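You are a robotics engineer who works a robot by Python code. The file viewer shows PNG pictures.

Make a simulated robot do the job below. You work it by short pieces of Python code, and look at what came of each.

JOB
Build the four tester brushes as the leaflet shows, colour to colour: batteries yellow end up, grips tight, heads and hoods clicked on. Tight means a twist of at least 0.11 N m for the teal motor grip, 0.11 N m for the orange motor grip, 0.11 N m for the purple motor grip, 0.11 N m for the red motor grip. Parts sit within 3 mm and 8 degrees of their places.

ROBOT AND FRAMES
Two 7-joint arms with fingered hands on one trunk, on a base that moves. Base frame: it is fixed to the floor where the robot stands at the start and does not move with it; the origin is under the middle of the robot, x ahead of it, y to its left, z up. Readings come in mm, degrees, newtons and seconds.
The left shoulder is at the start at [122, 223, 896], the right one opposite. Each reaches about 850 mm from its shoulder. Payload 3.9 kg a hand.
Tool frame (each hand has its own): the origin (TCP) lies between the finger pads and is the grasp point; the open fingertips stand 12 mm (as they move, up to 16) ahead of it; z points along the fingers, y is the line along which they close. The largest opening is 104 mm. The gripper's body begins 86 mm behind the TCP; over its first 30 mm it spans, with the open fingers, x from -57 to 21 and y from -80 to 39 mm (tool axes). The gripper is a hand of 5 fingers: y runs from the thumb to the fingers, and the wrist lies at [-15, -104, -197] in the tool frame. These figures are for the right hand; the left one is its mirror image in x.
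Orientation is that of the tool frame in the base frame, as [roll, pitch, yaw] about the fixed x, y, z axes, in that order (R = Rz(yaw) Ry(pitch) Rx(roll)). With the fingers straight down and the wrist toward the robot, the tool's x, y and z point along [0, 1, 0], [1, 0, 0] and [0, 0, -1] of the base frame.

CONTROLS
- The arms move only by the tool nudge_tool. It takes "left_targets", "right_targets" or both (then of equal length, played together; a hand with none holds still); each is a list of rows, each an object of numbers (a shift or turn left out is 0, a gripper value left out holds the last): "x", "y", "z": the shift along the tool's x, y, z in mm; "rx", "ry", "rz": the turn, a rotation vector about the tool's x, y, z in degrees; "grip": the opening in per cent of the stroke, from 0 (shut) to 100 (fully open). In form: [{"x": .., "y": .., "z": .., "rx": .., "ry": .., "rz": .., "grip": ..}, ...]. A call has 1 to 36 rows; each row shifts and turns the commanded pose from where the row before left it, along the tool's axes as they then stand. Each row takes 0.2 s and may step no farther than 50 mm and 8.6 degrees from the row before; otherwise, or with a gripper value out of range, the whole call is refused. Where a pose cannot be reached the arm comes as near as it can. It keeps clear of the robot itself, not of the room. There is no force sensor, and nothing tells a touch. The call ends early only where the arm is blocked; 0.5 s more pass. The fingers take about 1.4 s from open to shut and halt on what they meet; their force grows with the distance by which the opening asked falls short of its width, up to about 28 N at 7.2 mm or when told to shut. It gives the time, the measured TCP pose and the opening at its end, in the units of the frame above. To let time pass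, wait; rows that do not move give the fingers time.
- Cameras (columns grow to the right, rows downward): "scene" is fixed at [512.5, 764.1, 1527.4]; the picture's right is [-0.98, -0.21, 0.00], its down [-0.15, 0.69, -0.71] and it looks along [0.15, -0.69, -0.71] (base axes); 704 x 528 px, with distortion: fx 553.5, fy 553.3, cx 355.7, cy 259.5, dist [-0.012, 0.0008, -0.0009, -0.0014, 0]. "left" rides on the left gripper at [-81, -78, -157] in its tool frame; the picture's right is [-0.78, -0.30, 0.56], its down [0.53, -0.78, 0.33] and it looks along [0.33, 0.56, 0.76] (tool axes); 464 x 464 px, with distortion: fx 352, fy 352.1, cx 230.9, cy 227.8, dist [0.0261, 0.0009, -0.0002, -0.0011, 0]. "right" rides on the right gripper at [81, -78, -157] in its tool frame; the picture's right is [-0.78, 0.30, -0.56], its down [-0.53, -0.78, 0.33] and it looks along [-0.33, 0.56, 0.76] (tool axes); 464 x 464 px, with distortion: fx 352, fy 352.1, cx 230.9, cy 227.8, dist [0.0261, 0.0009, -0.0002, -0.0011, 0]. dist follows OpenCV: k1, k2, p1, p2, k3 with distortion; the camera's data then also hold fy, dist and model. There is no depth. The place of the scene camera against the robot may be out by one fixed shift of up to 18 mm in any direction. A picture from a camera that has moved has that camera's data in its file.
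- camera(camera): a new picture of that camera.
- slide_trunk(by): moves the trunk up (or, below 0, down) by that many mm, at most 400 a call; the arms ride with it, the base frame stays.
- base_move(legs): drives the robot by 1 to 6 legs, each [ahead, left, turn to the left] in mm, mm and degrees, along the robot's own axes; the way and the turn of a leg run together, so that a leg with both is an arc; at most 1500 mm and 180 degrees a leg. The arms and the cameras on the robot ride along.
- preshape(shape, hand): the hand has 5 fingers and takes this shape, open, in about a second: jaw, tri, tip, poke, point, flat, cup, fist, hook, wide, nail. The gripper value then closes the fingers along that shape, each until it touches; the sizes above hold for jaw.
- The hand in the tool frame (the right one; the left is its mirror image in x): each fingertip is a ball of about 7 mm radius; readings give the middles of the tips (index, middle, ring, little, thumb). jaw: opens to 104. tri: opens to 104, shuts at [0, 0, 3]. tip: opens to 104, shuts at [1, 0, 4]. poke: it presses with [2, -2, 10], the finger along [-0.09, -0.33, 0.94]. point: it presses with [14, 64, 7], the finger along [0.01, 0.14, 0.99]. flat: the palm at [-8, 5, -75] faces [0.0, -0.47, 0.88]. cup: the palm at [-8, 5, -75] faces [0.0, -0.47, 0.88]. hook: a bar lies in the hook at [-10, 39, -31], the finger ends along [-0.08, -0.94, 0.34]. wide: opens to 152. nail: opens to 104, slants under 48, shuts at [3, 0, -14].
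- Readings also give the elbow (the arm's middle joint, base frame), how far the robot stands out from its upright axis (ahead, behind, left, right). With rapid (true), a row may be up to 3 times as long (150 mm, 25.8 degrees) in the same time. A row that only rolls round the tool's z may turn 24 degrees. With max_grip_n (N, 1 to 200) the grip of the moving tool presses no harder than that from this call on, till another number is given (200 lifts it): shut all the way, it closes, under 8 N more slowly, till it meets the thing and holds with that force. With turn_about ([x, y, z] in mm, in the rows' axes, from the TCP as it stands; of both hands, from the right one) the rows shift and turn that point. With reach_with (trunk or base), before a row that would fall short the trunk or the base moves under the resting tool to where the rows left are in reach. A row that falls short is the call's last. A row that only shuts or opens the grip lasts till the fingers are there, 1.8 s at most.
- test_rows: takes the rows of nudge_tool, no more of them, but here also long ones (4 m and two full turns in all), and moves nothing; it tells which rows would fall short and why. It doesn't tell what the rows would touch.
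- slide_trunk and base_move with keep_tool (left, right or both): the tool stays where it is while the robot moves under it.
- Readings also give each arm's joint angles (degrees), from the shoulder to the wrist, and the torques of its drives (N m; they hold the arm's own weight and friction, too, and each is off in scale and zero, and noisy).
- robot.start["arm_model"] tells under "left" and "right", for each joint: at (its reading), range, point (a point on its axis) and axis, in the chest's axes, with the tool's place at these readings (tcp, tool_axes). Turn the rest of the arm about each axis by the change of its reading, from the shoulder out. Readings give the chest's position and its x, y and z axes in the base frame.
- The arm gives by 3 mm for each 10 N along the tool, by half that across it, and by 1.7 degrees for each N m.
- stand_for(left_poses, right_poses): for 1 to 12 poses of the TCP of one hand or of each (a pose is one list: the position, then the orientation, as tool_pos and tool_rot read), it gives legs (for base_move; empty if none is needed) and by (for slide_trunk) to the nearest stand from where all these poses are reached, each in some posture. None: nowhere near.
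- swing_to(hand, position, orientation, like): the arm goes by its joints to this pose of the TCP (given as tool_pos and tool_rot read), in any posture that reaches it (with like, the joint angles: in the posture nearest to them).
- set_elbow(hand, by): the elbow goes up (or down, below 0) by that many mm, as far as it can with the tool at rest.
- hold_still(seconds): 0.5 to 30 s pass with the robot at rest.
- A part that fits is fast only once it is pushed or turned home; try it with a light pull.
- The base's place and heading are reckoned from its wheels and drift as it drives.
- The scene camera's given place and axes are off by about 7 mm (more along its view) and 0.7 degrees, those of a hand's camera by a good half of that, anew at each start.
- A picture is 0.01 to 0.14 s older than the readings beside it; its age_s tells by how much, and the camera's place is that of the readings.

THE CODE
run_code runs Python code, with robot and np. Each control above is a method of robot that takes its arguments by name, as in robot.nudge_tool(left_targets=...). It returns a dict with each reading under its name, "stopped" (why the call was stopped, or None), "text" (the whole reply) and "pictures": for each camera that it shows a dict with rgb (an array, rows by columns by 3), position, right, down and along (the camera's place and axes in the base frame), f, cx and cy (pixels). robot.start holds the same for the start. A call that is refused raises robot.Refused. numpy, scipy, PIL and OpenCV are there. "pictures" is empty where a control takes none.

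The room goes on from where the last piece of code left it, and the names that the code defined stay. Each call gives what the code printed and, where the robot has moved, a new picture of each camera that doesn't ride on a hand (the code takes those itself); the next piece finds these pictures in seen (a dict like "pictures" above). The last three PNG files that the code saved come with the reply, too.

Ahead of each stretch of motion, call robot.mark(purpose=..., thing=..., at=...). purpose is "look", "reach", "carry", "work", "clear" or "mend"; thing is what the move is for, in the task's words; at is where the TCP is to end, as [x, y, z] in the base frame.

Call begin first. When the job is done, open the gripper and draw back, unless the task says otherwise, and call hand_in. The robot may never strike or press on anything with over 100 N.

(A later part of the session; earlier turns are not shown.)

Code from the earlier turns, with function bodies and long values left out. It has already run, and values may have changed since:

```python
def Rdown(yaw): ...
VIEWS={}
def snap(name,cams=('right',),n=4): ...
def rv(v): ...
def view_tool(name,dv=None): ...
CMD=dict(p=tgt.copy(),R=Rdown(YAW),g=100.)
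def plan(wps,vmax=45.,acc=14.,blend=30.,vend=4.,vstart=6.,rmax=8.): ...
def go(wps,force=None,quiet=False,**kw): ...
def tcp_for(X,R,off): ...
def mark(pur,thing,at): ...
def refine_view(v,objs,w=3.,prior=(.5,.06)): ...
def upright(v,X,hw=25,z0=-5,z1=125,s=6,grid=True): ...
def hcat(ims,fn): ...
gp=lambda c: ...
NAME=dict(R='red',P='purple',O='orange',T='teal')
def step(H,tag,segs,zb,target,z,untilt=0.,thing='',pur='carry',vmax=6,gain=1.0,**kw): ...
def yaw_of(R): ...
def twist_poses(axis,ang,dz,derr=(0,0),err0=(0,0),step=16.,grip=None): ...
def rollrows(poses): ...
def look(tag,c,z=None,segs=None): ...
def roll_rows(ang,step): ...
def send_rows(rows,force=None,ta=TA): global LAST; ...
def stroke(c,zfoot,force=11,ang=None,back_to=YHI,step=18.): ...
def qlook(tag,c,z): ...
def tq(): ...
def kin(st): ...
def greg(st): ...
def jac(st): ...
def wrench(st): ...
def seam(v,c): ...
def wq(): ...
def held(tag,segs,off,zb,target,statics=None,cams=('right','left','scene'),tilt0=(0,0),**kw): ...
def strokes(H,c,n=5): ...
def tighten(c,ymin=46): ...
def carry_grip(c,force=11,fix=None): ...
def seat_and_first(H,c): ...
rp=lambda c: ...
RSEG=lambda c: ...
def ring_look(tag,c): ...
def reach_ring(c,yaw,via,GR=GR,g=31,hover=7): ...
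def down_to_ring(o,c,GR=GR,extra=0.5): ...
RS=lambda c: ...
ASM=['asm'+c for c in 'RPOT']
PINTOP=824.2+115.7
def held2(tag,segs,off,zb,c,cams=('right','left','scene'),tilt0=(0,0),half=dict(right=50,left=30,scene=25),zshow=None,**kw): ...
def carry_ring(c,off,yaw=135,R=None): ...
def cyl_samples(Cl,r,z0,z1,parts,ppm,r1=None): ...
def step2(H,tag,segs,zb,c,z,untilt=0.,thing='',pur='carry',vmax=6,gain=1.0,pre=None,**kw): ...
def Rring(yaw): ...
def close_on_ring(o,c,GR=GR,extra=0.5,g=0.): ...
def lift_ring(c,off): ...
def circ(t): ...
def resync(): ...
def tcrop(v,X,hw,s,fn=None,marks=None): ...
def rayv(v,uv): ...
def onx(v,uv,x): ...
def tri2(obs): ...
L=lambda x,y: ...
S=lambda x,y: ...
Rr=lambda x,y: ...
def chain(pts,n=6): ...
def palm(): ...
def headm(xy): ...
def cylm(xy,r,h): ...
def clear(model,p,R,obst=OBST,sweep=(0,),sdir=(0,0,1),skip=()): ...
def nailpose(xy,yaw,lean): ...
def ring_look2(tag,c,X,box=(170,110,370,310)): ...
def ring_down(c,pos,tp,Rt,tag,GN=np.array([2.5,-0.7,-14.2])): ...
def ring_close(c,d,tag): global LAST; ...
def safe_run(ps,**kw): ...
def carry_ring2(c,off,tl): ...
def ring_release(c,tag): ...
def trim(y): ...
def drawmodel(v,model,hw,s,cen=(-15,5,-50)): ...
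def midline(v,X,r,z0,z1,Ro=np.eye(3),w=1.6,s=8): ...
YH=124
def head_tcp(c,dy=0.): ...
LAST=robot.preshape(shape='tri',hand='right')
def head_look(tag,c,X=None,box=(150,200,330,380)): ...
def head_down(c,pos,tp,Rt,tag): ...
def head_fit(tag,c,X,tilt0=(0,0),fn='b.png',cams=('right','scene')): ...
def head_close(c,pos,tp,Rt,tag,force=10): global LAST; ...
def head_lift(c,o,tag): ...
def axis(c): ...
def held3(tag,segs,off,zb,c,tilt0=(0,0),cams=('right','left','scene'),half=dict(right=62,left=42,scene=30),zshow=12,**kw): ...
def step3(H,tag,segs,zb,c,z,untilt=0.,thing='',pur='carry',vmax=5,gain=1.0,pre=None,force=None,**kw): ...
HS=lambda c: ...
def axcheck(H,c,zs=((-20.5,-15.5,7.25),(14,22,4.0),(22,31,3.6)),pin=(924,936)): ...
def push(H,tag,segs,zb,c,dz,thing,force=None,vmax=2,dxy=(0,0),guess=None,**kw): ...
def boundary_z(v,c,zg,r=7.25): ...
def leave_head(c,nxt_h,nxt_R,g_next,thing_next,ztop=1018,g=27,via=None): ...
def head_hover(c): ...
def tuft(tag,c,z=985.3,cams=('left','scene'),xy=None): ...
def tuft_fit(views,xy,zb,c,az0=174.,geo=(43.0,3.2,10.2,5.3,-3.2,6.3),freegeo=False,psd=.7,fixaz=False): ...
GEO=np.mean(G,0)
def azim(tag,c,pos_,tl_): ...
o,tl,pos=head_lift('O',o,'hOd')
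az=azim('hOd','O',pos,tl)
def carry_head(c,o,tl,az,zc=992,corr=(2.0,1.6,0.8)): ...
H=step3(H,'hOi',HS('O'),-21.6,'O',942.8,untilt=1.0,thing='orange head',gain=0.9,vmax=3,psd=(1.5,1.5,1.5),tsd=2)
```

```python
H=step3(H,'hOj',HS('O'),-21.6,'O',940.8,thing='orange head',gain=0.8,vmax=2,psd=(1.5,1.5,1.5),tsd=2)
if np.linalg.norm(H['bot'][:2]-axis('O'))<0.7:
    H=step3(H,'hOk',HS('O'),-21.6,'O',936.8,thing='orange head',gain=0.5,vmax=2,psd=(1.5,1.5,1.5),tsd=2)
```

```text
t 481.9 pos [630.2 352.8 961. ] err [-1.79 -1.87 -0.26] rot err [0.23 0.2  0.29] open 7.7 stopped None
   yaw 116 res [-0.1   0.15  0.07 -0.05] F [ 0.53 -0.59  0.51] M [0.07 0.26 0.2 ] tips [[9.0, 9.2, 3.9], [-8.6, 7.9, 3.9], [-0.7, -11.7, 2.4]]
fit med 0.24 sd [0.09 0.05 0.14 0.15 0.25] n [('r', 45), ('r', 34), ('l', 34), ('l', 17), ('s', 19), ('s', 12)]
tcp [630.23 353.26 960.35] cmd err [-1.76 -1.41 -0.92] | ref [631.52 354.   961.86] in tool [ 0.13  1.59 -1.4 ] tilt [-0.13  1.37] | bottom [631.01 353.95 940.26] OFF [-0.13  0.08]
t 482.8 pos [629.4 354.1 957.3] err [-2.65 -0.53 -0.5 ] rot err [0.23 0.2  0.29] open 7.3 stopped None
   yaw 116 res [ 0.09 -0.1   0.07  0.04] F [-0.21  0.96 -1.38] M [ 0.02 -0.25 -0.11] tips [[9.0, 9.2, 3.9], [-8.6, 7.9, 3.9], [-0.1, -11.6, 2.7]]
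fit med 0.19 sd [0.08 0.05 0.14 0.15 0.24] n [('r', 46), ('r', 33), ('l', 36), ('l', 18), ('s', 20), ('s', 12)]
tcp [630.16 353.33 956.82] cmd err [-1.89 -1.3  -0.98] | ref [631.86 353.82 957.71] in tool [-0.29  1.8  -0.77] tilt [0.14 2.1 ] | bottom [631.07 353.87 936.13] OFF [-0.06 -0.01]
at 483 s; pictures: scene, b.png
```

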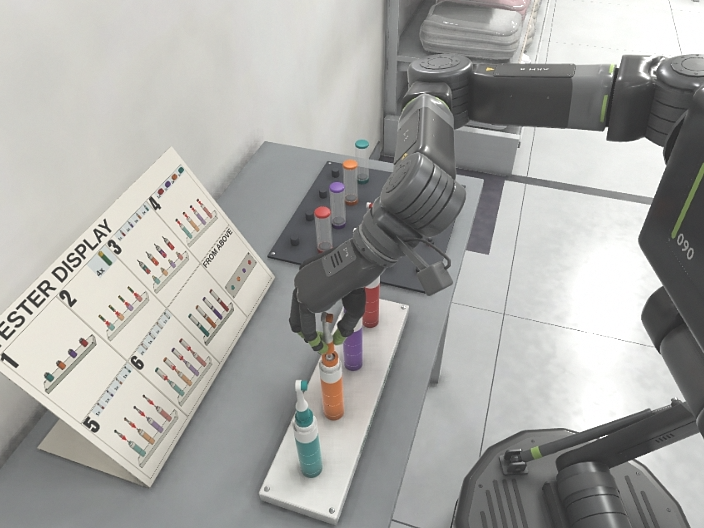

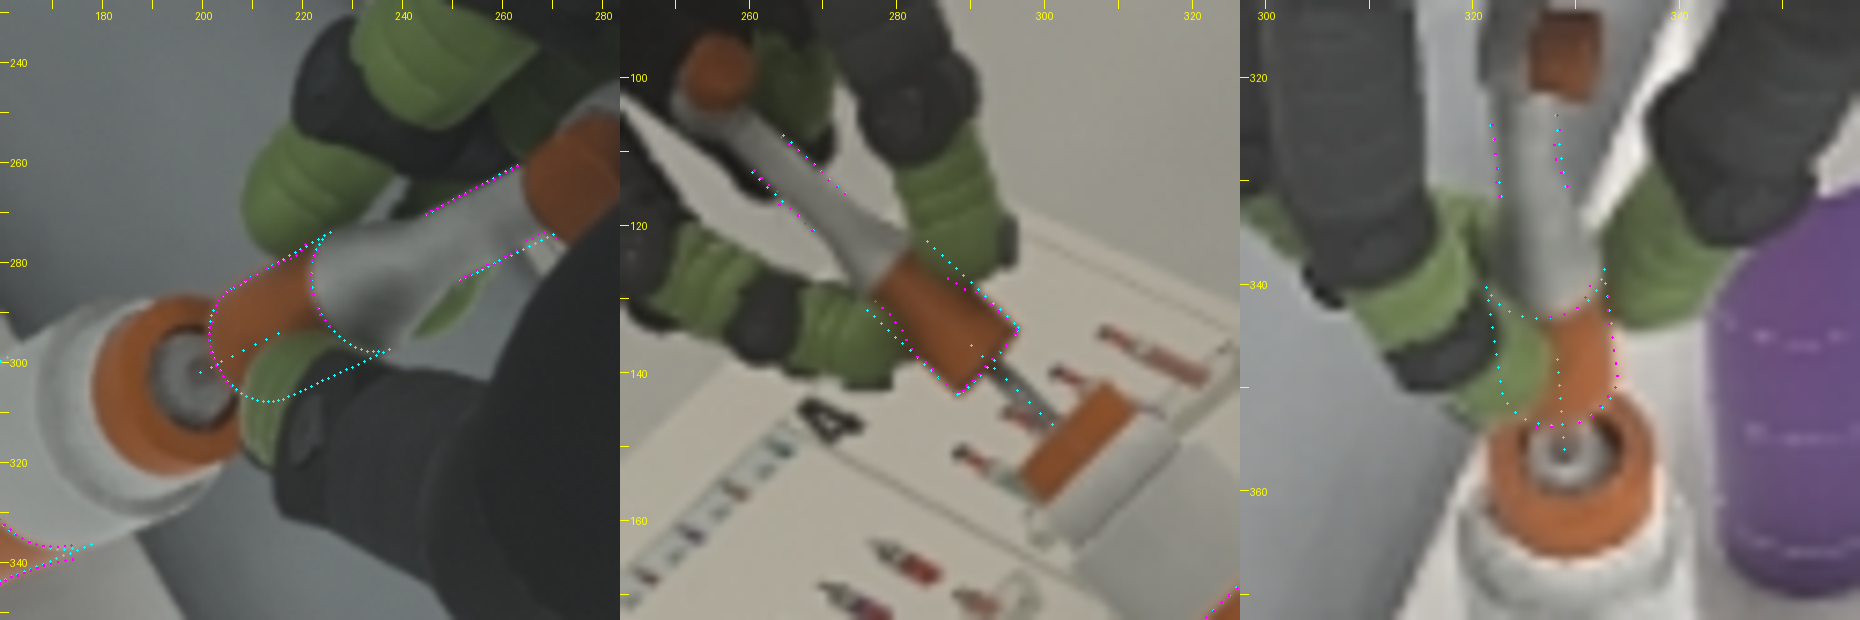

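```python
H=push(H,'hOl',HS('O'),-21.6,'O',H['bot'][2]-925,'orange head',vmax=4,dxy=(axis('O')-H['pos'][:2])*.8); az=azim('hOl','O',H['pos'],H['tilt'])
```

```text
t 483.9 pos [628.9 352.9 948.1] err [-2.57 -1.78  1.43] rot err [ 0.36 -0.07  0.19] open 7.1 stopped None
   yaw 116 res [-0.06  0.35 -0.02 -0.  ] F [-0.17  0.58 -4.97] M [ 0.14 -0.17  0.01] tips [[9.0, 9.2, 3.9], [-9.5, 8.9, 2.4], [0.3, -11.0, 2.0]]
fit med 0.25 sd [0.09 0.06 0.15 0.16 0.26] n [('r', 45), ('r', 31), ('l', 33), ('l', 17), ('s', 19), ('s', 11)]
tcp [629.17 353.33 947.92] cmd err [-2.3  -1.35  1.25] | ref [631.11 353.92 949.65] in tool [-0.28  2.13 -1.58] tilt [-0.62  0.76] | bottom [630.82 353.68 928.05] OFF [-0.31 -0.19]
O azimuth 174.4 +-0.5 d [-0.31 -0.49  0.14] geo [43.    3.38  9.32  5.32 -2.49  6.23] med 0.16 [48, 29, 24, 8, 26, 15]
at 484 s; pictures: scene, b.png
```

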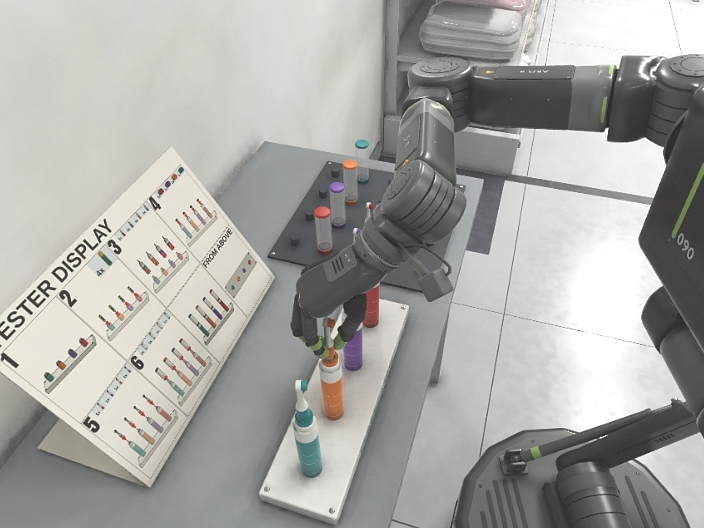

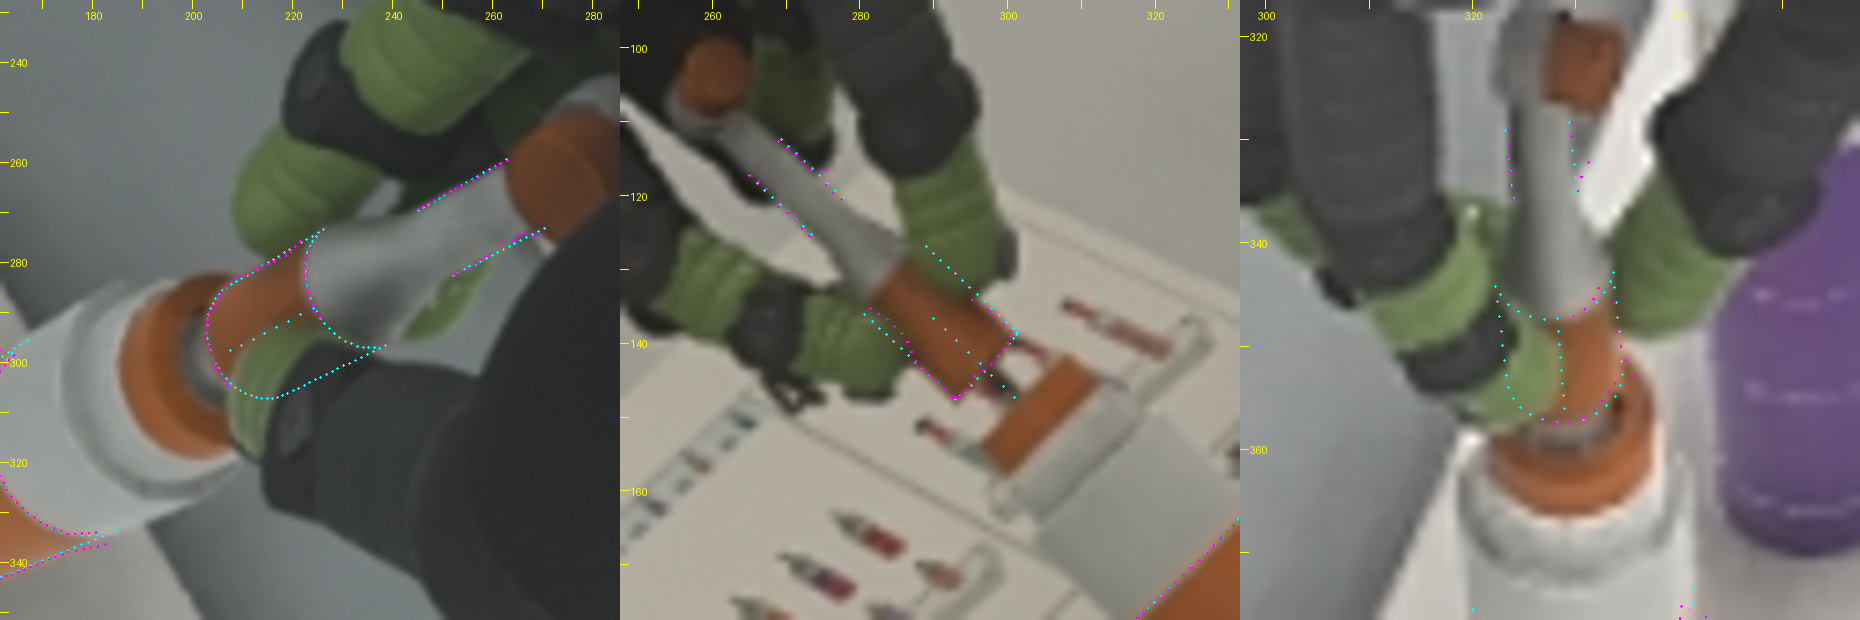

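```python
H=push(H,'hOn',HS('O'),-21.6,'O',10.5,'orange head',force=17,vmax=2.2,psd=(1.,1.,6)); 
print('pressed',boundary_z('hOn_left','O',943.5)); az=azim('hOn','O',np.r_[axis('O'),942.4],(0,0))
```

```text
t 485.3 pos [629.6 353.2 940.2] err [-1.87 -1.48  4.03] rot err [ 0.32 -0.2   0.09] open 6.3 stopped None
   yaw 116 res [-0.17  0.81 -0.11  0.01] F [-0.52  1.03 -9.73] M [ 0.23 -0.26 -0.01] tips [[7.8, 8.5, 4.0], [-8.7, 7.7, 2.8], [0.3, -11.0, 2.0]]
fit med 0.27 sd [0.12 0.06 0.25 0.16 0.29] n [('r', 42), ('r', 27), ('l', 19), ('l', 17), ('s', 16), ('s', 11)]
tcp [629.78 353.23 940.1 ] cmd err [-1.69 -1.45  3.93] | ref [631.31 353.67 943.48] in tool [-0.2   1.82 -3.26] tilt [0.54 0.47] | bottom [631.13 353.87 921.88] OFF [ 0.   -0.01]
pressed 943.2023077299525
O azimuth 176.3 +-0.5 d [ 0.67  0.51 -0.47] geo [43.    3.38  9.32  5.32 -2.49  6.23] med 0.23 [42, 29, 24, 7, 26, 15]
at 485 s; pictures: scene, b.png
```

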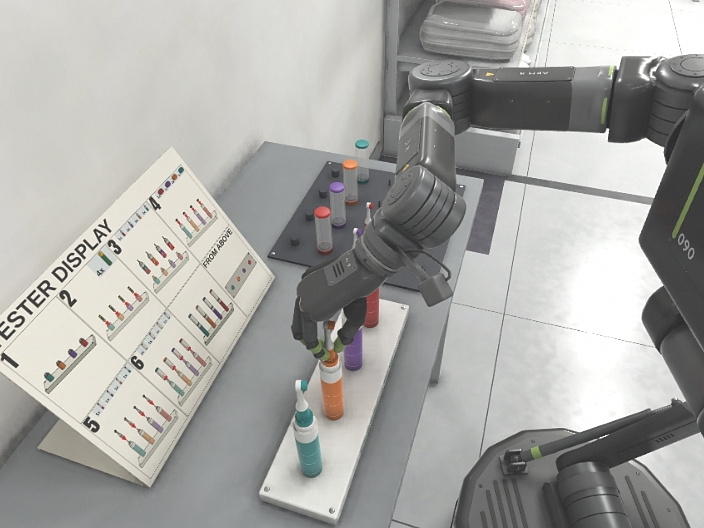

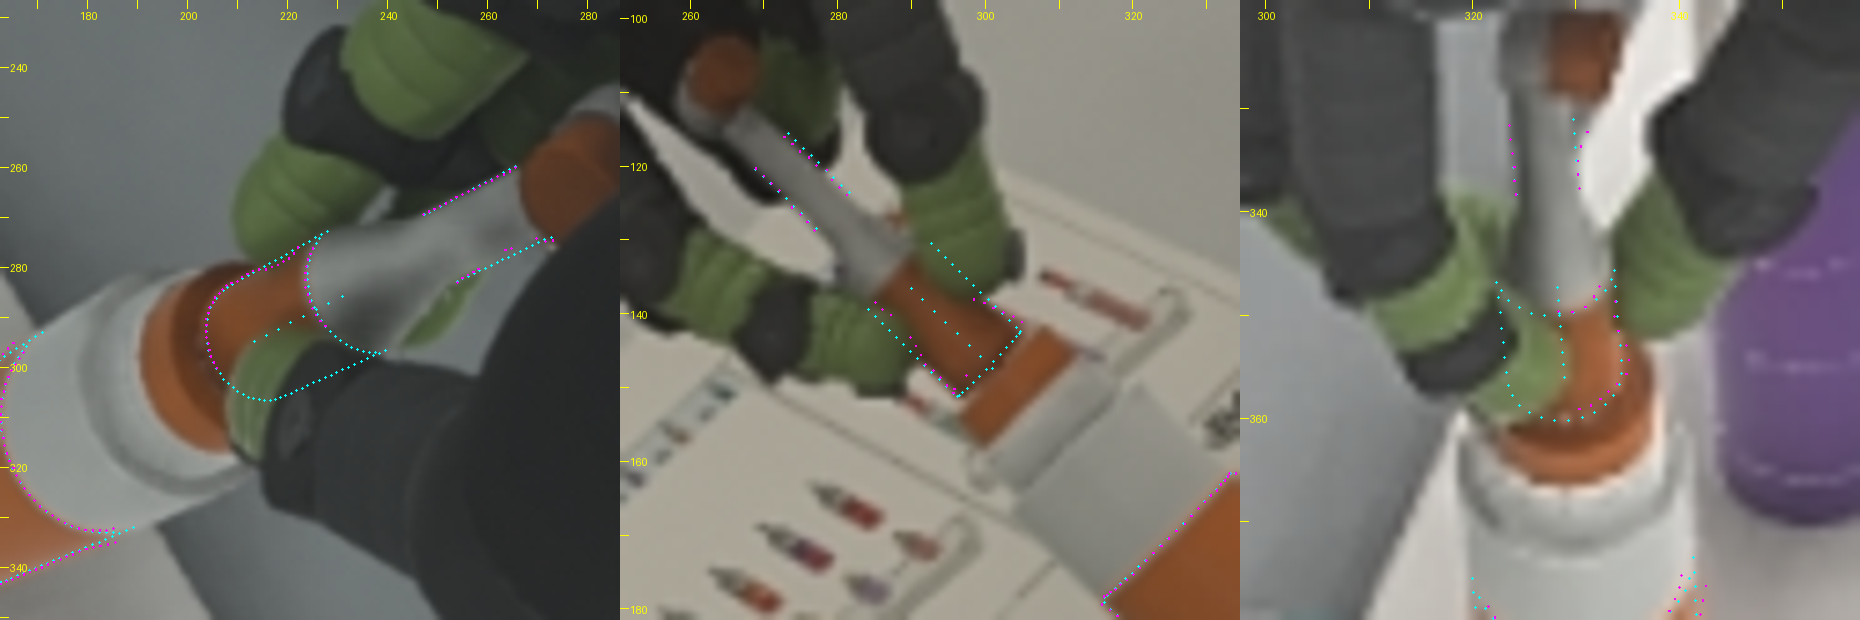

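```python
def push2(tag,c,dz,thing,force=None,vmax=2.,bz=boundary_z,zg=943):
    p=CMD['p']+[0,0,-dz]; mark('work',thing,p); go([(p,)],vmax=vmax,acc=2,vstart=1,vend=1,force=force)
    snap(tag,('right','left','scene')); w=wq(); refine_view(tag+'_left',ASM); refine_view(tag+'_right',['asm'+c])
    z=bz(tag+'_left',c,zg); print(tag,'height',round(z,2),'Fz',round(w[2],1),'tcp-cmd z',round(view_tool(tag+'_right')[0][2]-CMD['p'][2],1)); return z,w[2]
push2('hOo','O',2.5,'orange head')
push2('hOp','O',-12.0,'orange head',force=10,vmax=3)
X=np.r_[axis('O'),920]
hcat([upright(t+'_left',X,20,-22,40,10) for t in ('hOn','hOo','hOp')]+[upright('hOp_left',np.r_[axis('T'),920],20,-22,40,10)],'a.png')
```

```text
t 485.8 pos [629.4 353.2 939.2] err [-2.07 -1.48  5.53] rot err [ 0.36 -0.29  0.18] open 6.3 stopped None
   yaw 116 res [-0.16  1.19 -0.34 -0.  ] F [ -1.29   0.78 -11.84] M [ 0.17 -0.25 -0.08] tips [[7.8, 8.5, 4.0], [-8.7, 7.7, 2.8], [0.3, -11.0, 2.0]]
hOo height 942.54 Fz -11.8 tcp-cmd z 5.8
t 487.1 pos [630.8 352.9 942.3] err [-0.67 -1.78 -3.37] rot err [-0.04  0.29 -0.  ] open 6.7 stopped None
   yaw 116 res [ 0.34 -0.47  0.81  0.11] F [0.57 4.44 4.3 ] M [-0.32  0.09 -0.09] tips [[8.9, 9.1, 4.8], [-8.9, 9.6, 3.5], [0.2, -11.4, 3.3]]
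hOp height 942.68 Fz 4.3 tcp-cmd z -4.3
at 487 s; pictures: scene, a.png
```

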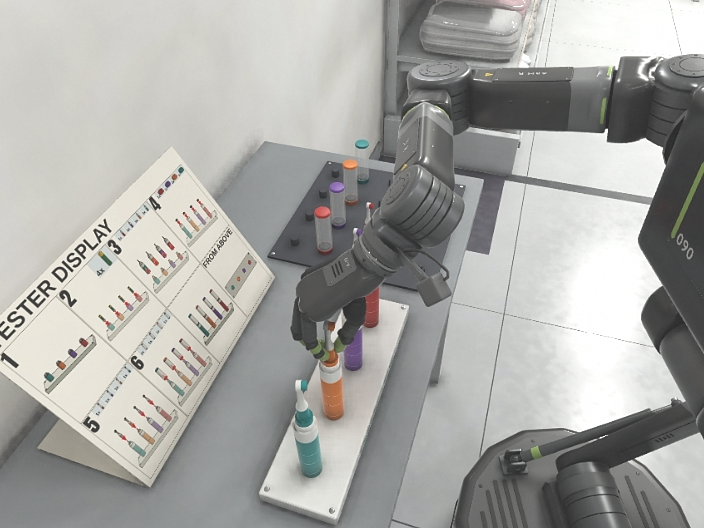

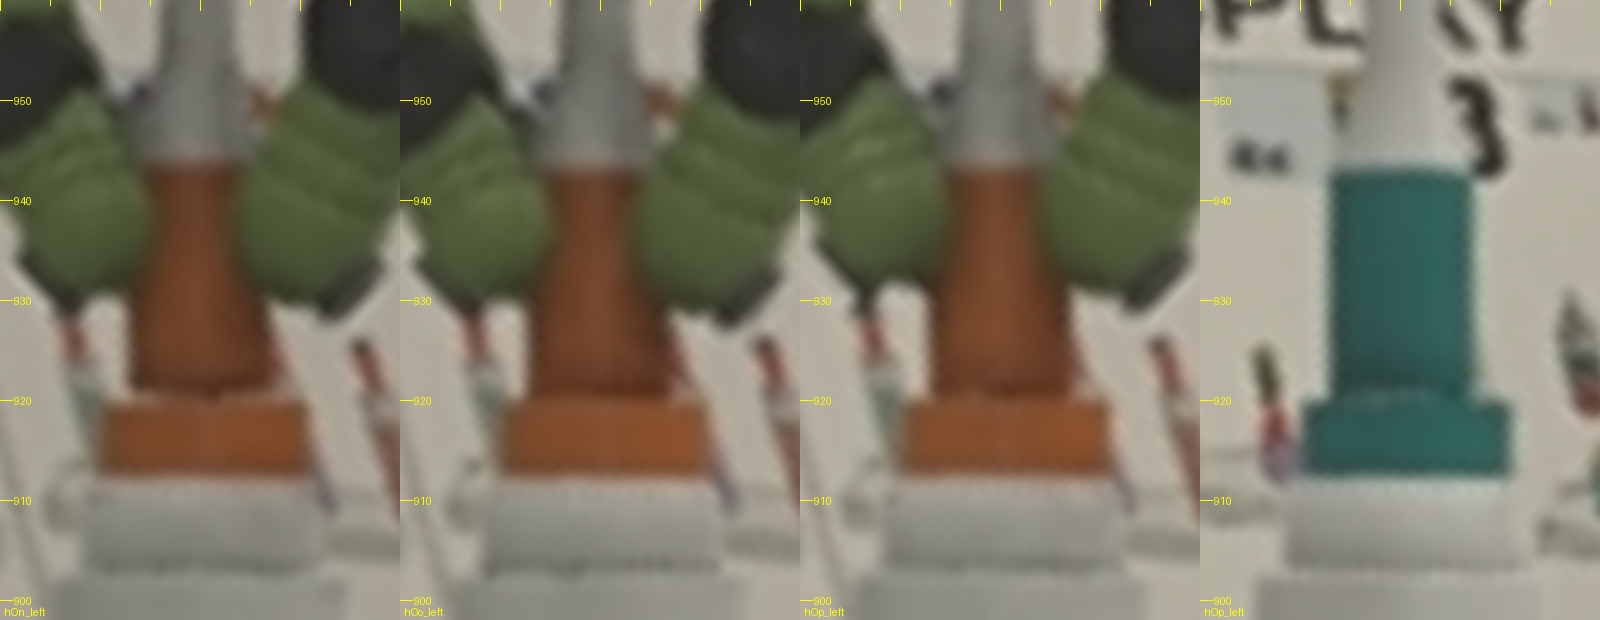

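```python
leave_head('O',head_hover('P'),Rdown(YH),26,'purple head',ztop=1028,via=[([CMD['p'][0]-3,CMD['p'][1]-70,1028],None,27),([head_hover('P')[0]-6,90,985],Rdown(YH),26),([*head_hover('P')[:2],930],None,26)])
pos,tp,Rt=head_look('hPa','P',box=(130,170,350,390))
snap('hPa',('left',),n=8); refine_view('hPa_left',ASM)
def heights(v,cs):
    for c in cs:
        a=boundary_z(v,c,942.5); b=boundary_z(v,c,881,14.5); r_=boundary_z(v,c,911,10.8)
        print(c,'head boundary %.2f grip boundary %.2f ring foot %.2f | diff %.2f %.2f'%(a,b,r_,a-b,a-r_))
heights('hPa_left','TO')
for c in 'TO': tuft_fit(['hPa_left','hPa_scene'],axis(c),942.6,c,geo=GEO,az0=180)
hcat([upright('hPa_left',np.r_[axis(c),920],20,-45,78,7) for c in 'TO'],'a.png')
```

```text
t 488.6 pos [629.6 355.8 943.7] err [-1.87  1.12 -1.97] rot err [0.18 0.07 0.09] open 28.4 stopped None
 tips [[7.7, 22.3, 3.9], [-8.9, 21.4, 3.3], [-24.7, -6.6, -55.5], [-36.9, -7.7, -63.0], [-0.5, -22.4, 2.7]]
t 492.9 pos [666.9   6.1 854.7] err [-2.52 -0.61 -1.3 ] rot err [0.28 0.31 0.  ] open 28.4 stopped None
[[7.7, 22.3, 3.9], [-8.9, 21.4, 3.3], [-24.7, -6.6, -55.5], [-36.1, -9.1, -62.0], [-0.5, -22.4, 2.7]]
fit med 0.07 sd [0.17 0.07 0.3  0.14 0.18] n [('r', 42), ('r', 13)]
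head [671.1    7.35 787.44] vs map [ 0.4  -0.03 -0.05] in tool [-2.02  3.93 66.2 ] tp-cmd [-2.32 -0.22 -2.33]
   yaw 124 res [-0.39 -0.08 -0.09  0.04] F [ 1.11  0.13 -0.65] M [-0.09  0.12 -0.07] tips [[7.7, 22.3, 3.9], [-8.9, 21.4, 3.3], [-0.5, -22.4, 2.7]]
T head boundary 942.57 grip boundary 880.69 ring foot 912.22 | diff 61.88 30.34
O head boundary 942.59 grip boundary 880.66 ring foot 912.24 | diff 61.93 30.34
T azimuth 190.5 +-1.3 d [-0.14  0.5  -0.61] geo [43.    3.38  9.32  5.32 -2.49  6.23] med 0.21 [25, 7, 30, 21]
O azimuth 178.4 +-1.6 d [ 0.07  0.21 -0.21] geo [43.    3.38  9.32  5.32 -2.49  6.23] med 0.12 [24, 6, 26, 15]
at 493 s; pictures: scene, b.png, a.png
```

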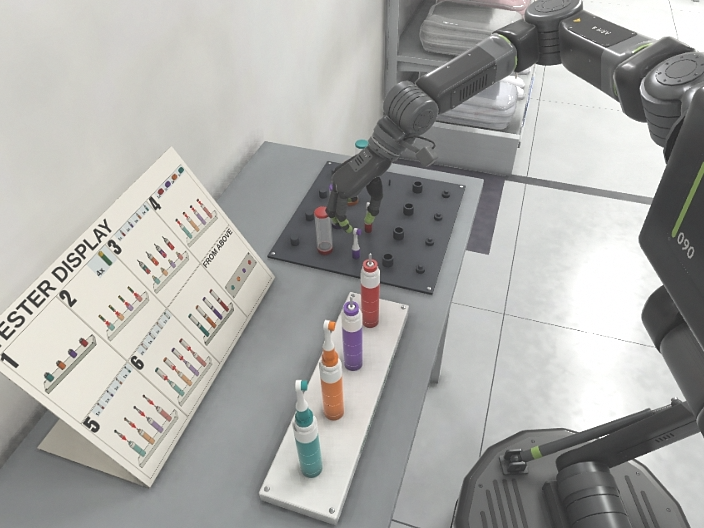

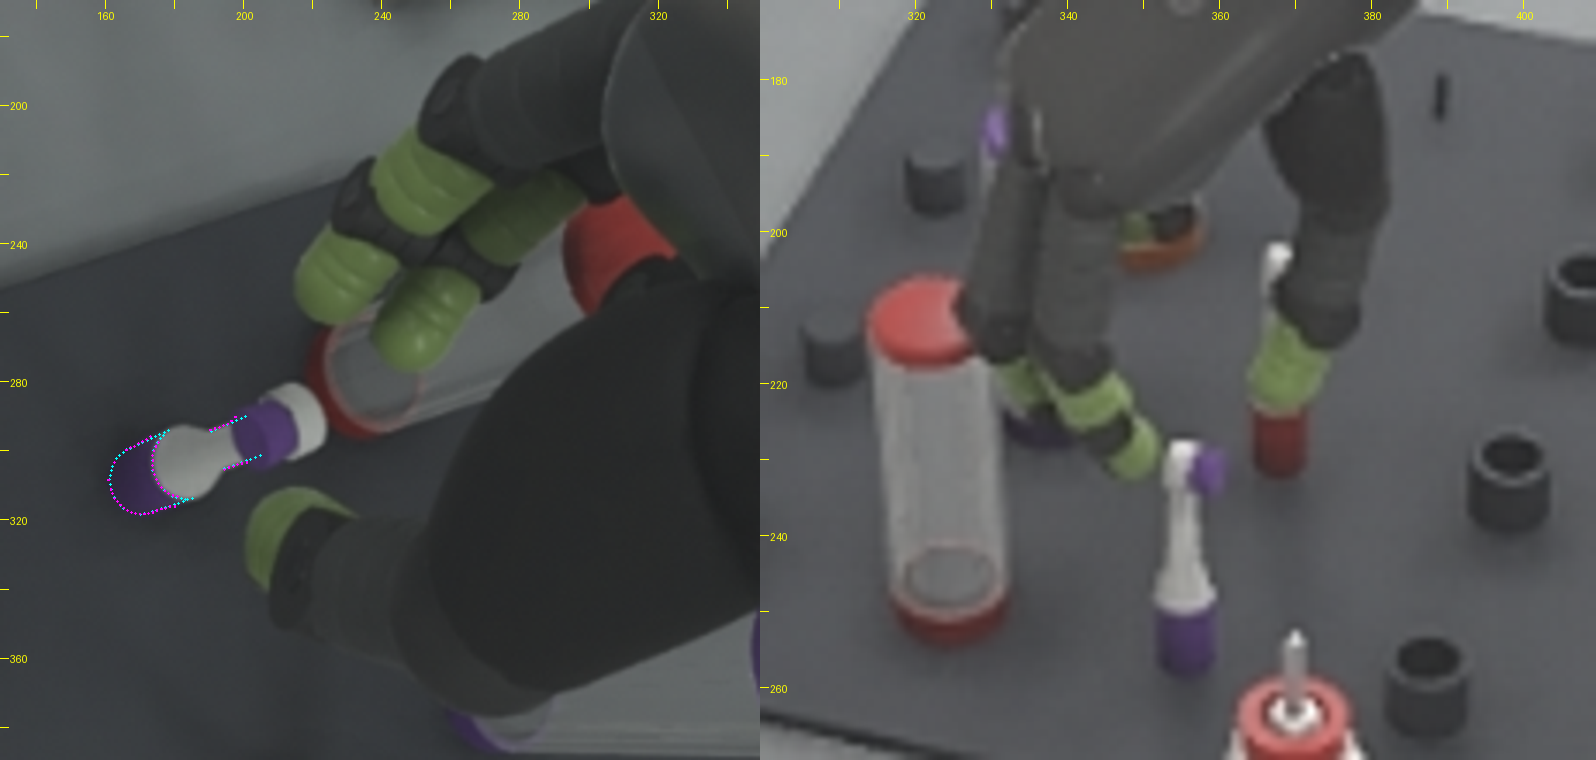

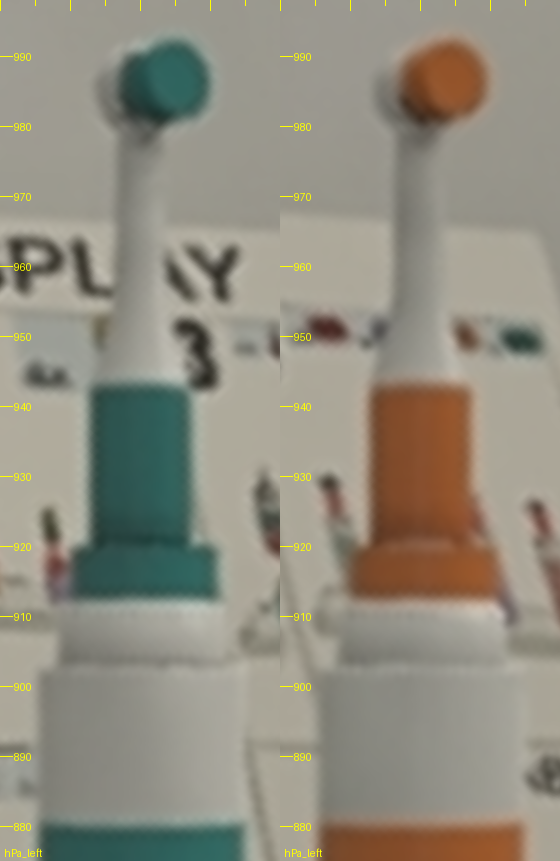

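```python
pos,tp,Rt=head_down('P',pos,tp,Rt,'hPb')
assert np.linalg.norm((Rt.T@(pos-tp))[:2]-[0,2])<2.5
o,tl,pos=head_close('P',pos,tp,Rt,'hPc')
assert np.linalg.norm(o-[0,2,-.5])<2.5 and np.linalg.norm(tl)<4
o,tl,pos=head_lift('P',o,'hPd'); az=azim('hPd','P',pos,tl)
```

```text
t 494.8 pos [669.4   5.4 786.3] err [-1.87 -0.73 -2.  ] rot err [0.28 0.31 0.  ] open 28.4 stopped None
[[7.7, 22.3, 3.9], [-8.9, 21.4, 3.3], [-24.7, -6.6, -55.5], [-36.1, -9.1, -62.0], [-0.5, -22.4, 2.7]]
fit med 0.15 sd [0.22 0.05 0.3  0.12 0.2 ] n [('r', 23), ('r', 31)]
head [670.71   7.71 787.41] vs map [-0.4   0.35 -0.04] in tool [ 0.89  1.9  -1.38] tp-cmd [-1.65 -0.21 -2.28]
   yaw 124 res [ 0.14 -0.07  0.07  0.03] F [-1.42 -0.52  0.15] M [ 0.08 -0.35 -0.13] tips [[7.7, 22.3, 3.9], [-8.9, 21.4, 3.3], [-0.5, -22.4, 2.7]]
t 496.6 pos [667.5   6.3 786.3] err [-3.33 -0.48 -2.  ] rot err [0.28 0.31 0.  ] open 8.0 stopped None
   yaw 124 res [-0.29 -0.02 -0.19 -0.02] F [-0.01 -0.68 -0.34] M [-0.    0.07  0.02] tips [[8.1, 8.9, 3.7], [-8.8, 10.9, 4.0], [-0.4, -10.6, 2.1]]
fit med 0.32 sd [0.71 0.29 0.84 0.81 1.93] n [('r', 4), ('r', 31), ('s', 8)]
head [670.17   6.99 786.5 ] tilt [0.61 2.07] in tool [-1.73  2.26 -0.34]
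t 498.0 pos [668.    6.4 814.3] err [-2.83 -0.38 -2.  ] rot err [0.28 0.31 0.  ] open 7.6 stopped None
   yaw 124 res [-0.14  0.08 -0.08 -0.04] F [ 0.67 -0.34  1.02] M [-0.01  0.32  0.17] tips [[8.7, 8.3, 3.7], [-8.8, 10.9, 4.0], [-0.4, -10.6, 2.1]]
fit med 0.16 sd [0.27 0.07 0.44 0.14 0.35] n [('r', 28), ('r', 31), ('s', 6), ('s', 10)]
head [670.4    6.41 816.06] tilt [-0.4   1.76] in tool [-1.04  1.3  -2.02]
P azimuth 181.4 +-0.6 d [-0.56  0.41  0.19] geo [43.    3.38  9.32  5.32 -2.49  6.23] med 0.26 [30, 23, 18, 8]
at 498 s; pictures: scene, b.png, a.png
```

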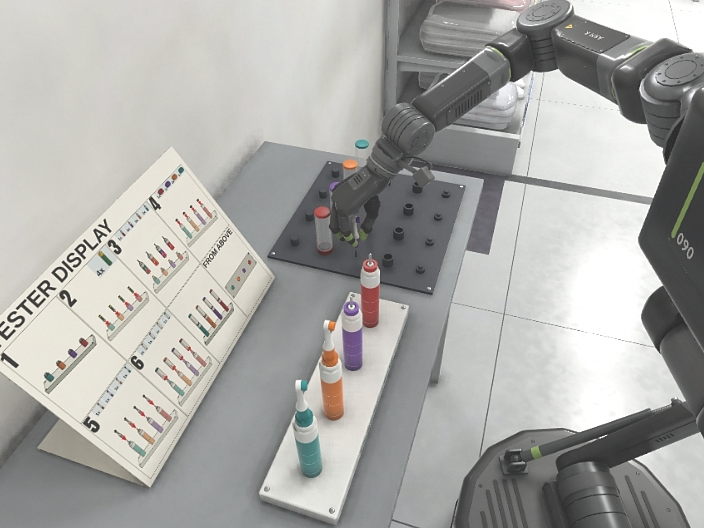

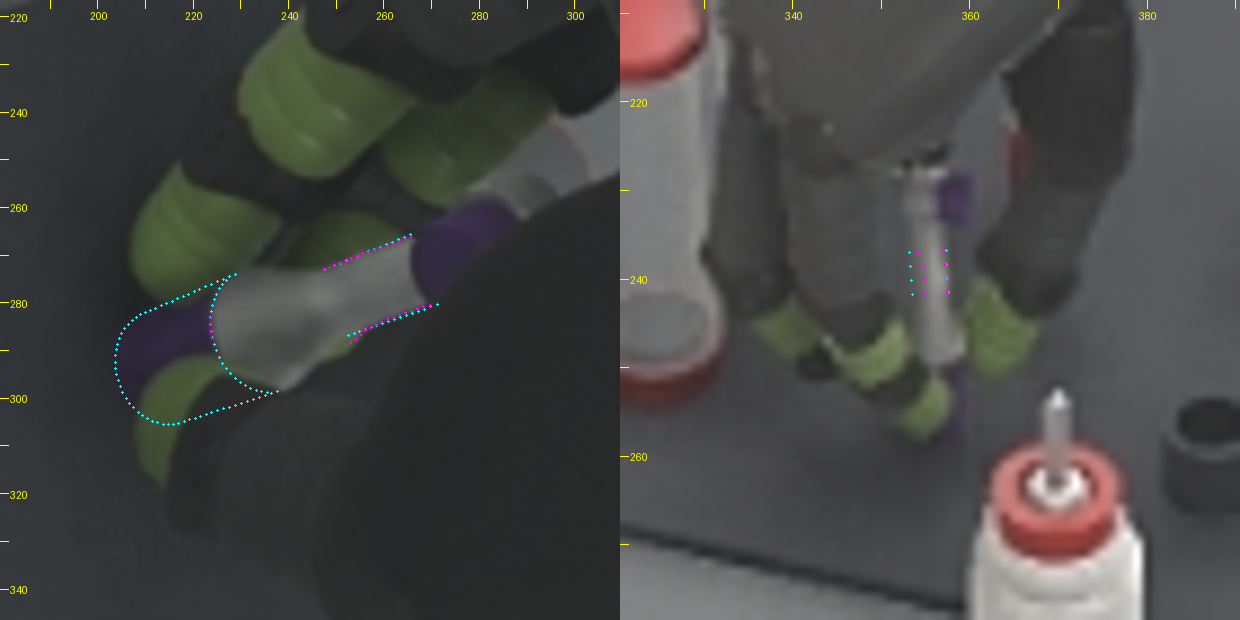

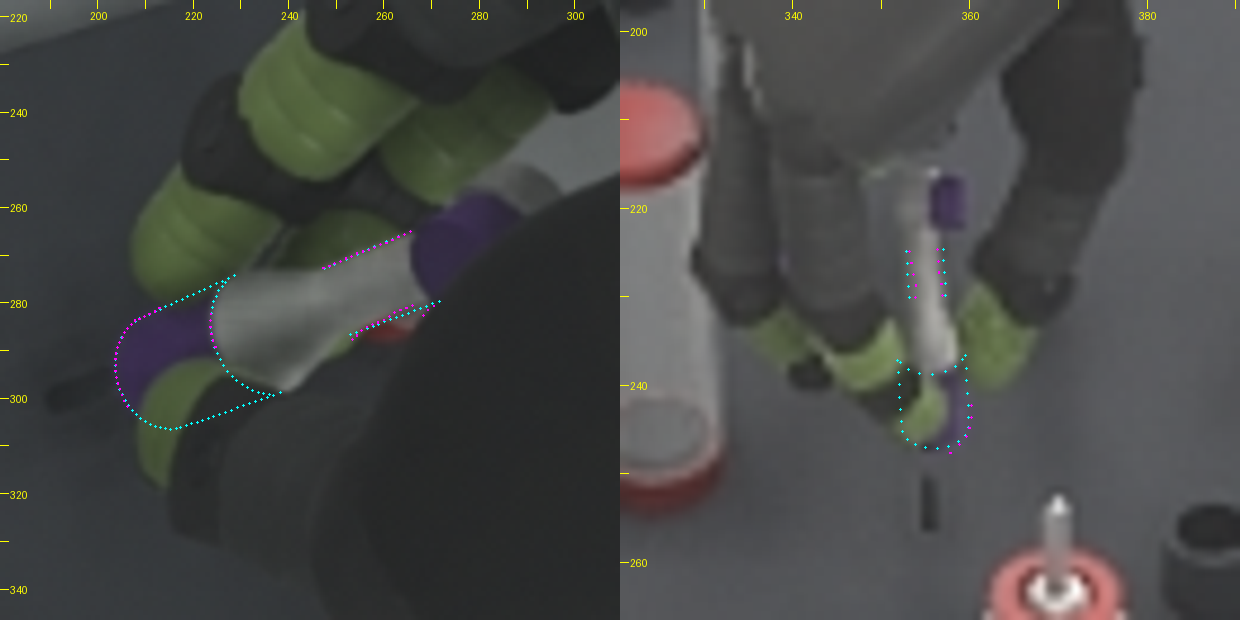

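```python
H=carry_head('P',o,tl,az+1,corr=(2.0,1.4,1.2))
```

```text
t 501.8 pos [618.  264.7 962.7] err [-3.7  -1.61 -2.93] rot err [-0.12  0.15  0.17] open 7.5 stopped None
   yaw 113 res [ 0.09  0.04 -0.03  0.01] F [-0.3  -0.62 -0.06] M [ 0.1  -0.01  0.03] tips [[8.7, 8.3, 3.7], [-8.8, 10.9, 4.0], [-0.4, -10.6, 2.1]]
fit med 0.23 sd [0.09 0.06 0.15 0.16 0.28] n [('r', 21), ('r', 25), ('l', 23), ('l', 18), ('s', 11), ('s', 10)]
tcp [618.64 265.28 962.91] cmd err [-3.06 -1.02 -2.71] | ref [620.51 264.92 965.1 ] in tool [-1.1   1.64 -2.13] tilt [-0.58  0.9 ] | bottom [620.17 264.7  943.5 ] OFF [-1.07  0.24]
P azimuth 172.1 +-0.6 d [-0.49 -0.88  0.45] geo [43.    3.38  9.32  5.32 -2.49  6.23] med 0.24 [29, 25, 8, 14, 9]
right | z-18: 0.08 r7.2 g17 | z18: -0.56 r3.3 g14 | z26: 0.40 r4.1 g39 | pin -0.76 r2.3 g11 a [-0.35 -0.94]
left | z-18: -0.42 r7.2 g101 | z18: -0.35 r3.6 g46 | z26: -0.30 r3.5 g43 | pin -0.06 r2.0 g62 a [-0.71 -0.7 ]
scene | z-18: -0.05 r6.9 g30 | z18: -0.13 r4.2 g26 | z26: 0.56 r3.0 g10 | pin -0.32 r1.5 g9 a [-0.97 -0.24]
at 502 s; pictures: scene, b.png
```

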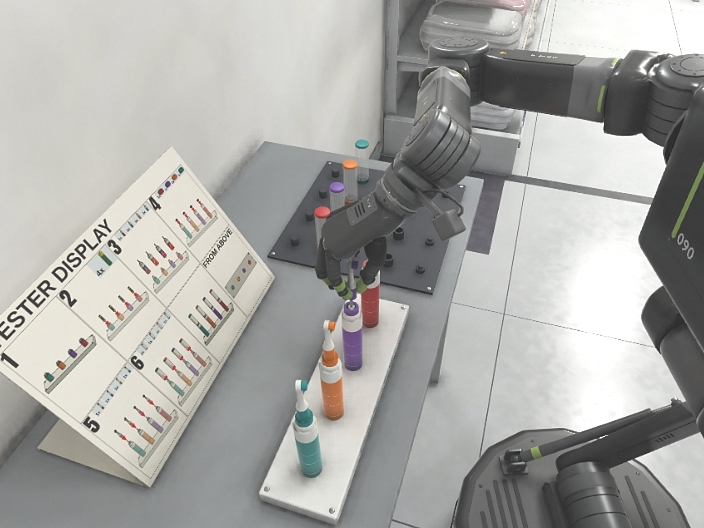

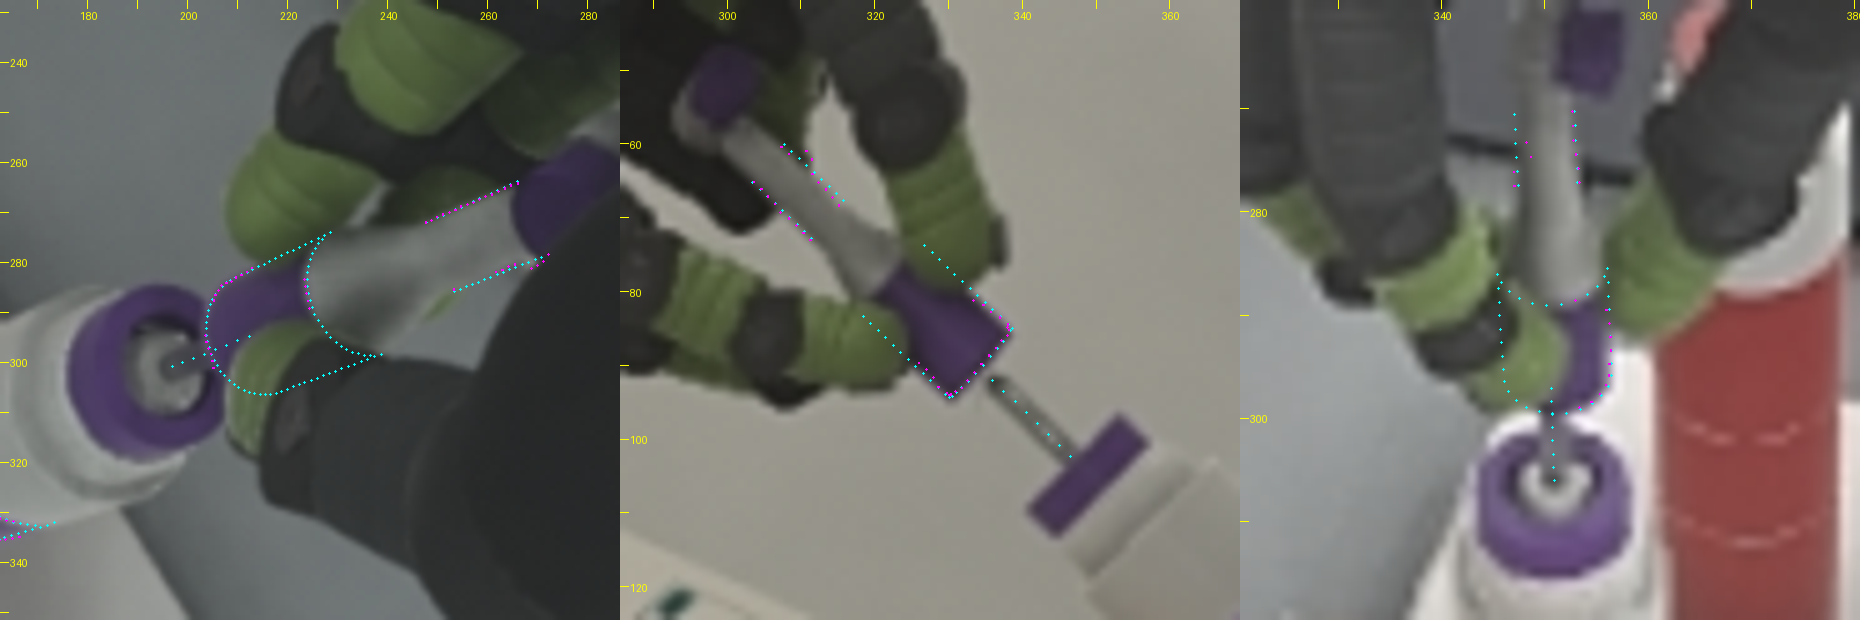

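```python
H=step3(H,'hPj',HS('P'),-21.6,'P',940.9,thing='purple head',gain=0.75,vmax=2,psd=(1.5,1.5,1.5),tsd=2); axcheck(H,'P',pin=(923,936))
```

```text
t 502.7 pos [619.7 265.2 961.7] err [-2.8  -0.93 -1.33] rot err [-0.12  0.15  0.17] open 7.5 stopped None
   yaw 113 res [-0.08 -0.07  0.11 -0.05] F [ 0.64  0.18 -1.06] M [ 0.08 -0.06  0.11] tips [[8.7, 8.3, 3.7], [-8.8, 10.9, 4.0], [-0.4, -10.6, 2.1]]
fit med 0.2 sd [0.09 0.06 0.14 0.15 0.25] n [('r', 21), ('r', 24), ('l', 23), ('l', 18), ('s', 11), ('s', 10)]
tcp [619.49 265.08 961.24] cmd err [-3.01 -1.05 -1.79] | ref [621.66 264.58 962.78] in tool [-1.33  1.84 -1.47] tilt [-0.7  0.6] | bottom [621.44 264.31 941.18] OFF [ 0.2  -0.15]
right | z-18: 0.15 r7.2 g16 | z18: -0.06 r3.8 g13 | z26: 0.39 r4.2 g35 | pin -0.60 r2.4 g8 a [-0.35 -0.94]
left | z-18: -0.43 r7.3 g105 | z18: -0.67 r3.5 g36 | z26: -0.16 r3.5 g48 | pin 0.03 r2.0 g56 a [-0.71 -0.7 ]
scene | z-18: 0.37 r6.5 g27 | z18: -0.04 r4.0 g49 | z26: 0.59 r3.1 g16 | pin -0.54 r2.2 g20 a [-0.97 -0.24]
at 503 s; pictures: scene, b.png
```

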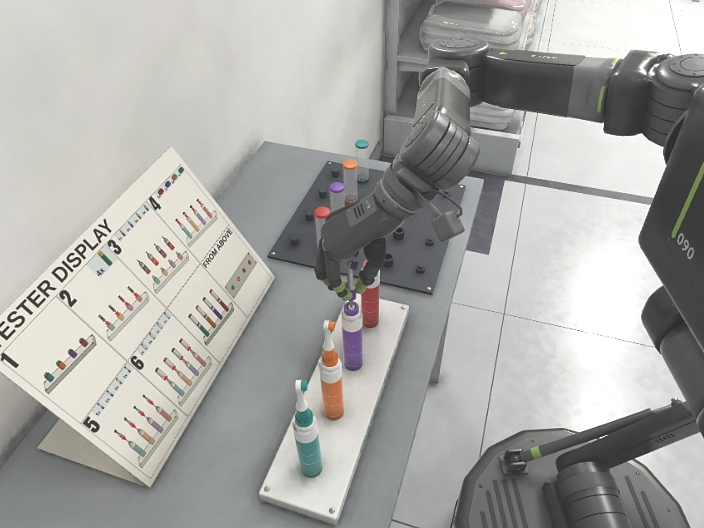

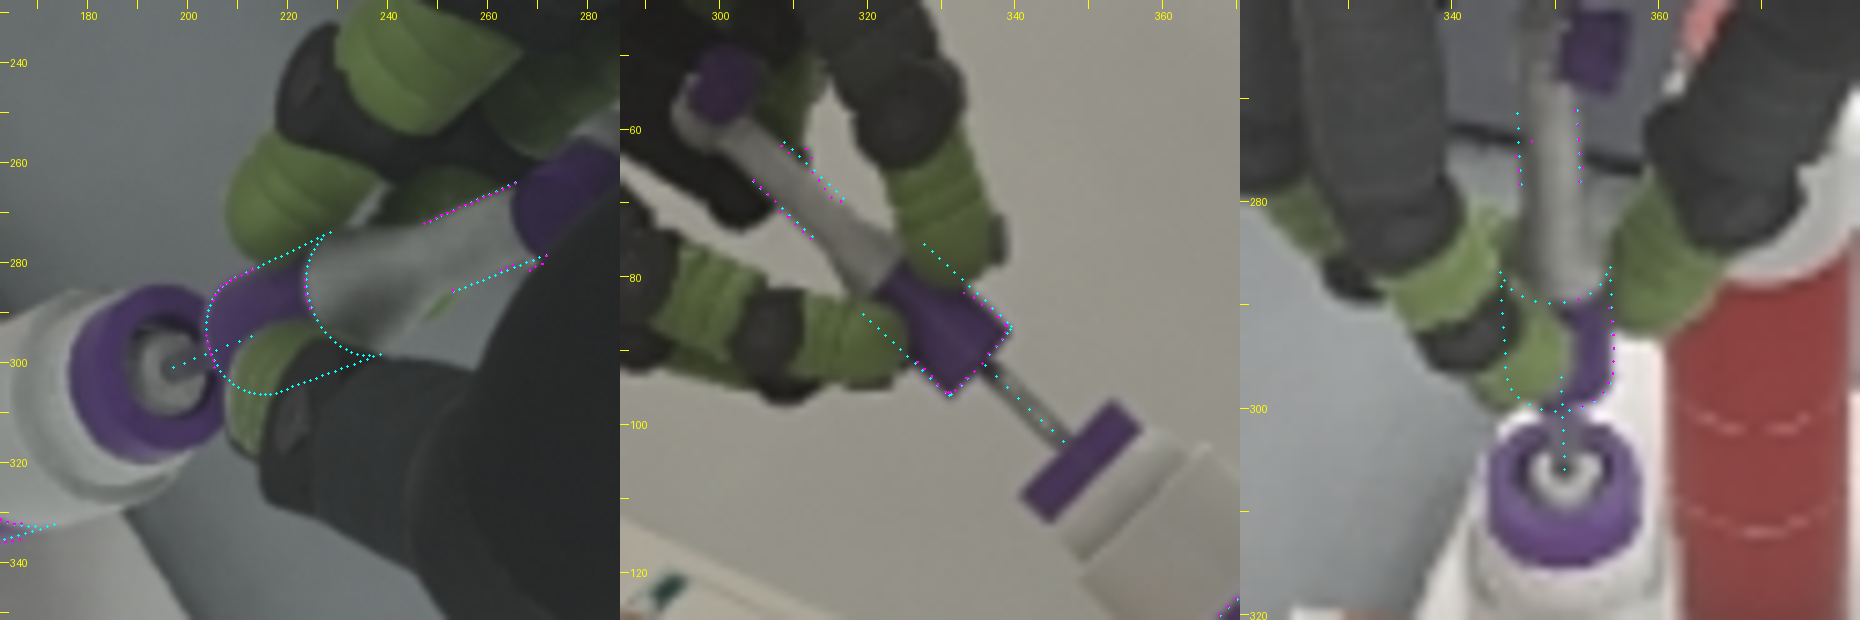

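```python
H=step3(H,'hPk',HS('P'),-21.6,'P',936.9,thing='purple head',gain=0.5,vmax=2,psd=(1.5,1.5,1.5),tsd=2)
if H['bot'][2]<937.8 and wrench(LAST)[1][2]>-3.5:
    H=push(H,'hPl',HS('P'),-21.6,'P',H['bot'][2]-925,'purple head',vmax=4,dxy=(axis('P')-H['pos'][:2])*.6); az=azim('hPl','P',H['pos'],H['tilt'])
```

```text
t 503.5 pos [618.6 265.6 956.4] err [-3.8  -0.6  -2.35] rot err [-0.12  0.15  0.17] open 7.5 stopped None
   yaw 113 res [ 0.19 -0.04 -0.04  0.03] F [-0.7   1.03 -0.66] M [-0.16 -0.21 -0.17] tips [[8.7, 8.3, 3.7], [-8.8, 10.9, 4.0], [-0.4, -10.6, 2.1]]
fit med 0.21 sd [0.08 0.06 0.14 0.15 0.24] n [('r', 23), ('r', 24), ('l', 23), ('l', 18), ('s', 12), ('s', 11)]
tcp [619.28 265.57 957.34] cmd err [-3.12 -0.63 -1.41] | ref [621.37 265.11 958.92] in tool [-1.26  1.78 -1.52] tilt [-0.69  0.64] | bottom [621.13 264.85 937.32] OFF [-0.11  0.39]
t 504.6 pos [619.8 266.3 949.3] err [-2.52  0.49  2.88] rot err [0.01 0.1  0.18] open 7.6 stopped None
   yaw 113 res [-0.19  0.22  0.18  0.04] F [ 0.6   1.22 -5.93] M [ 0.22 -0.22  0.04] tips [[8.7, 8.3, 3.7], [-8.5, 11.1, 2.9], [-0.4, -10.6, 2.1]]
fit med 0.15 sd [0.08 0.07 0.13 0.17 0.24] n [('r', 20), ('r', 19), ('l', 18), ('l', 18), ('s', 9), ('s', 9)]
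tcp [619.08 266.01 948.62] cmd err [-3.24  0.2   2.19] | ref [621.39 265.4  950.18] in tool [-1.49  1.93 -1.49] tilt [-2.35  0.91] | bottom [621.05 264.51 928.6 ] OFF [-0.19  0.05]
P azimuth 171.5 +-0.6 d [-0.11 -0.51  0.29] geo [43.    3.38  9.32  5.32 -2.49  6.23] med 0.15 [30, 26, 9, 9, 16, 10]
at 505 s; pictures: scene, b.png
```

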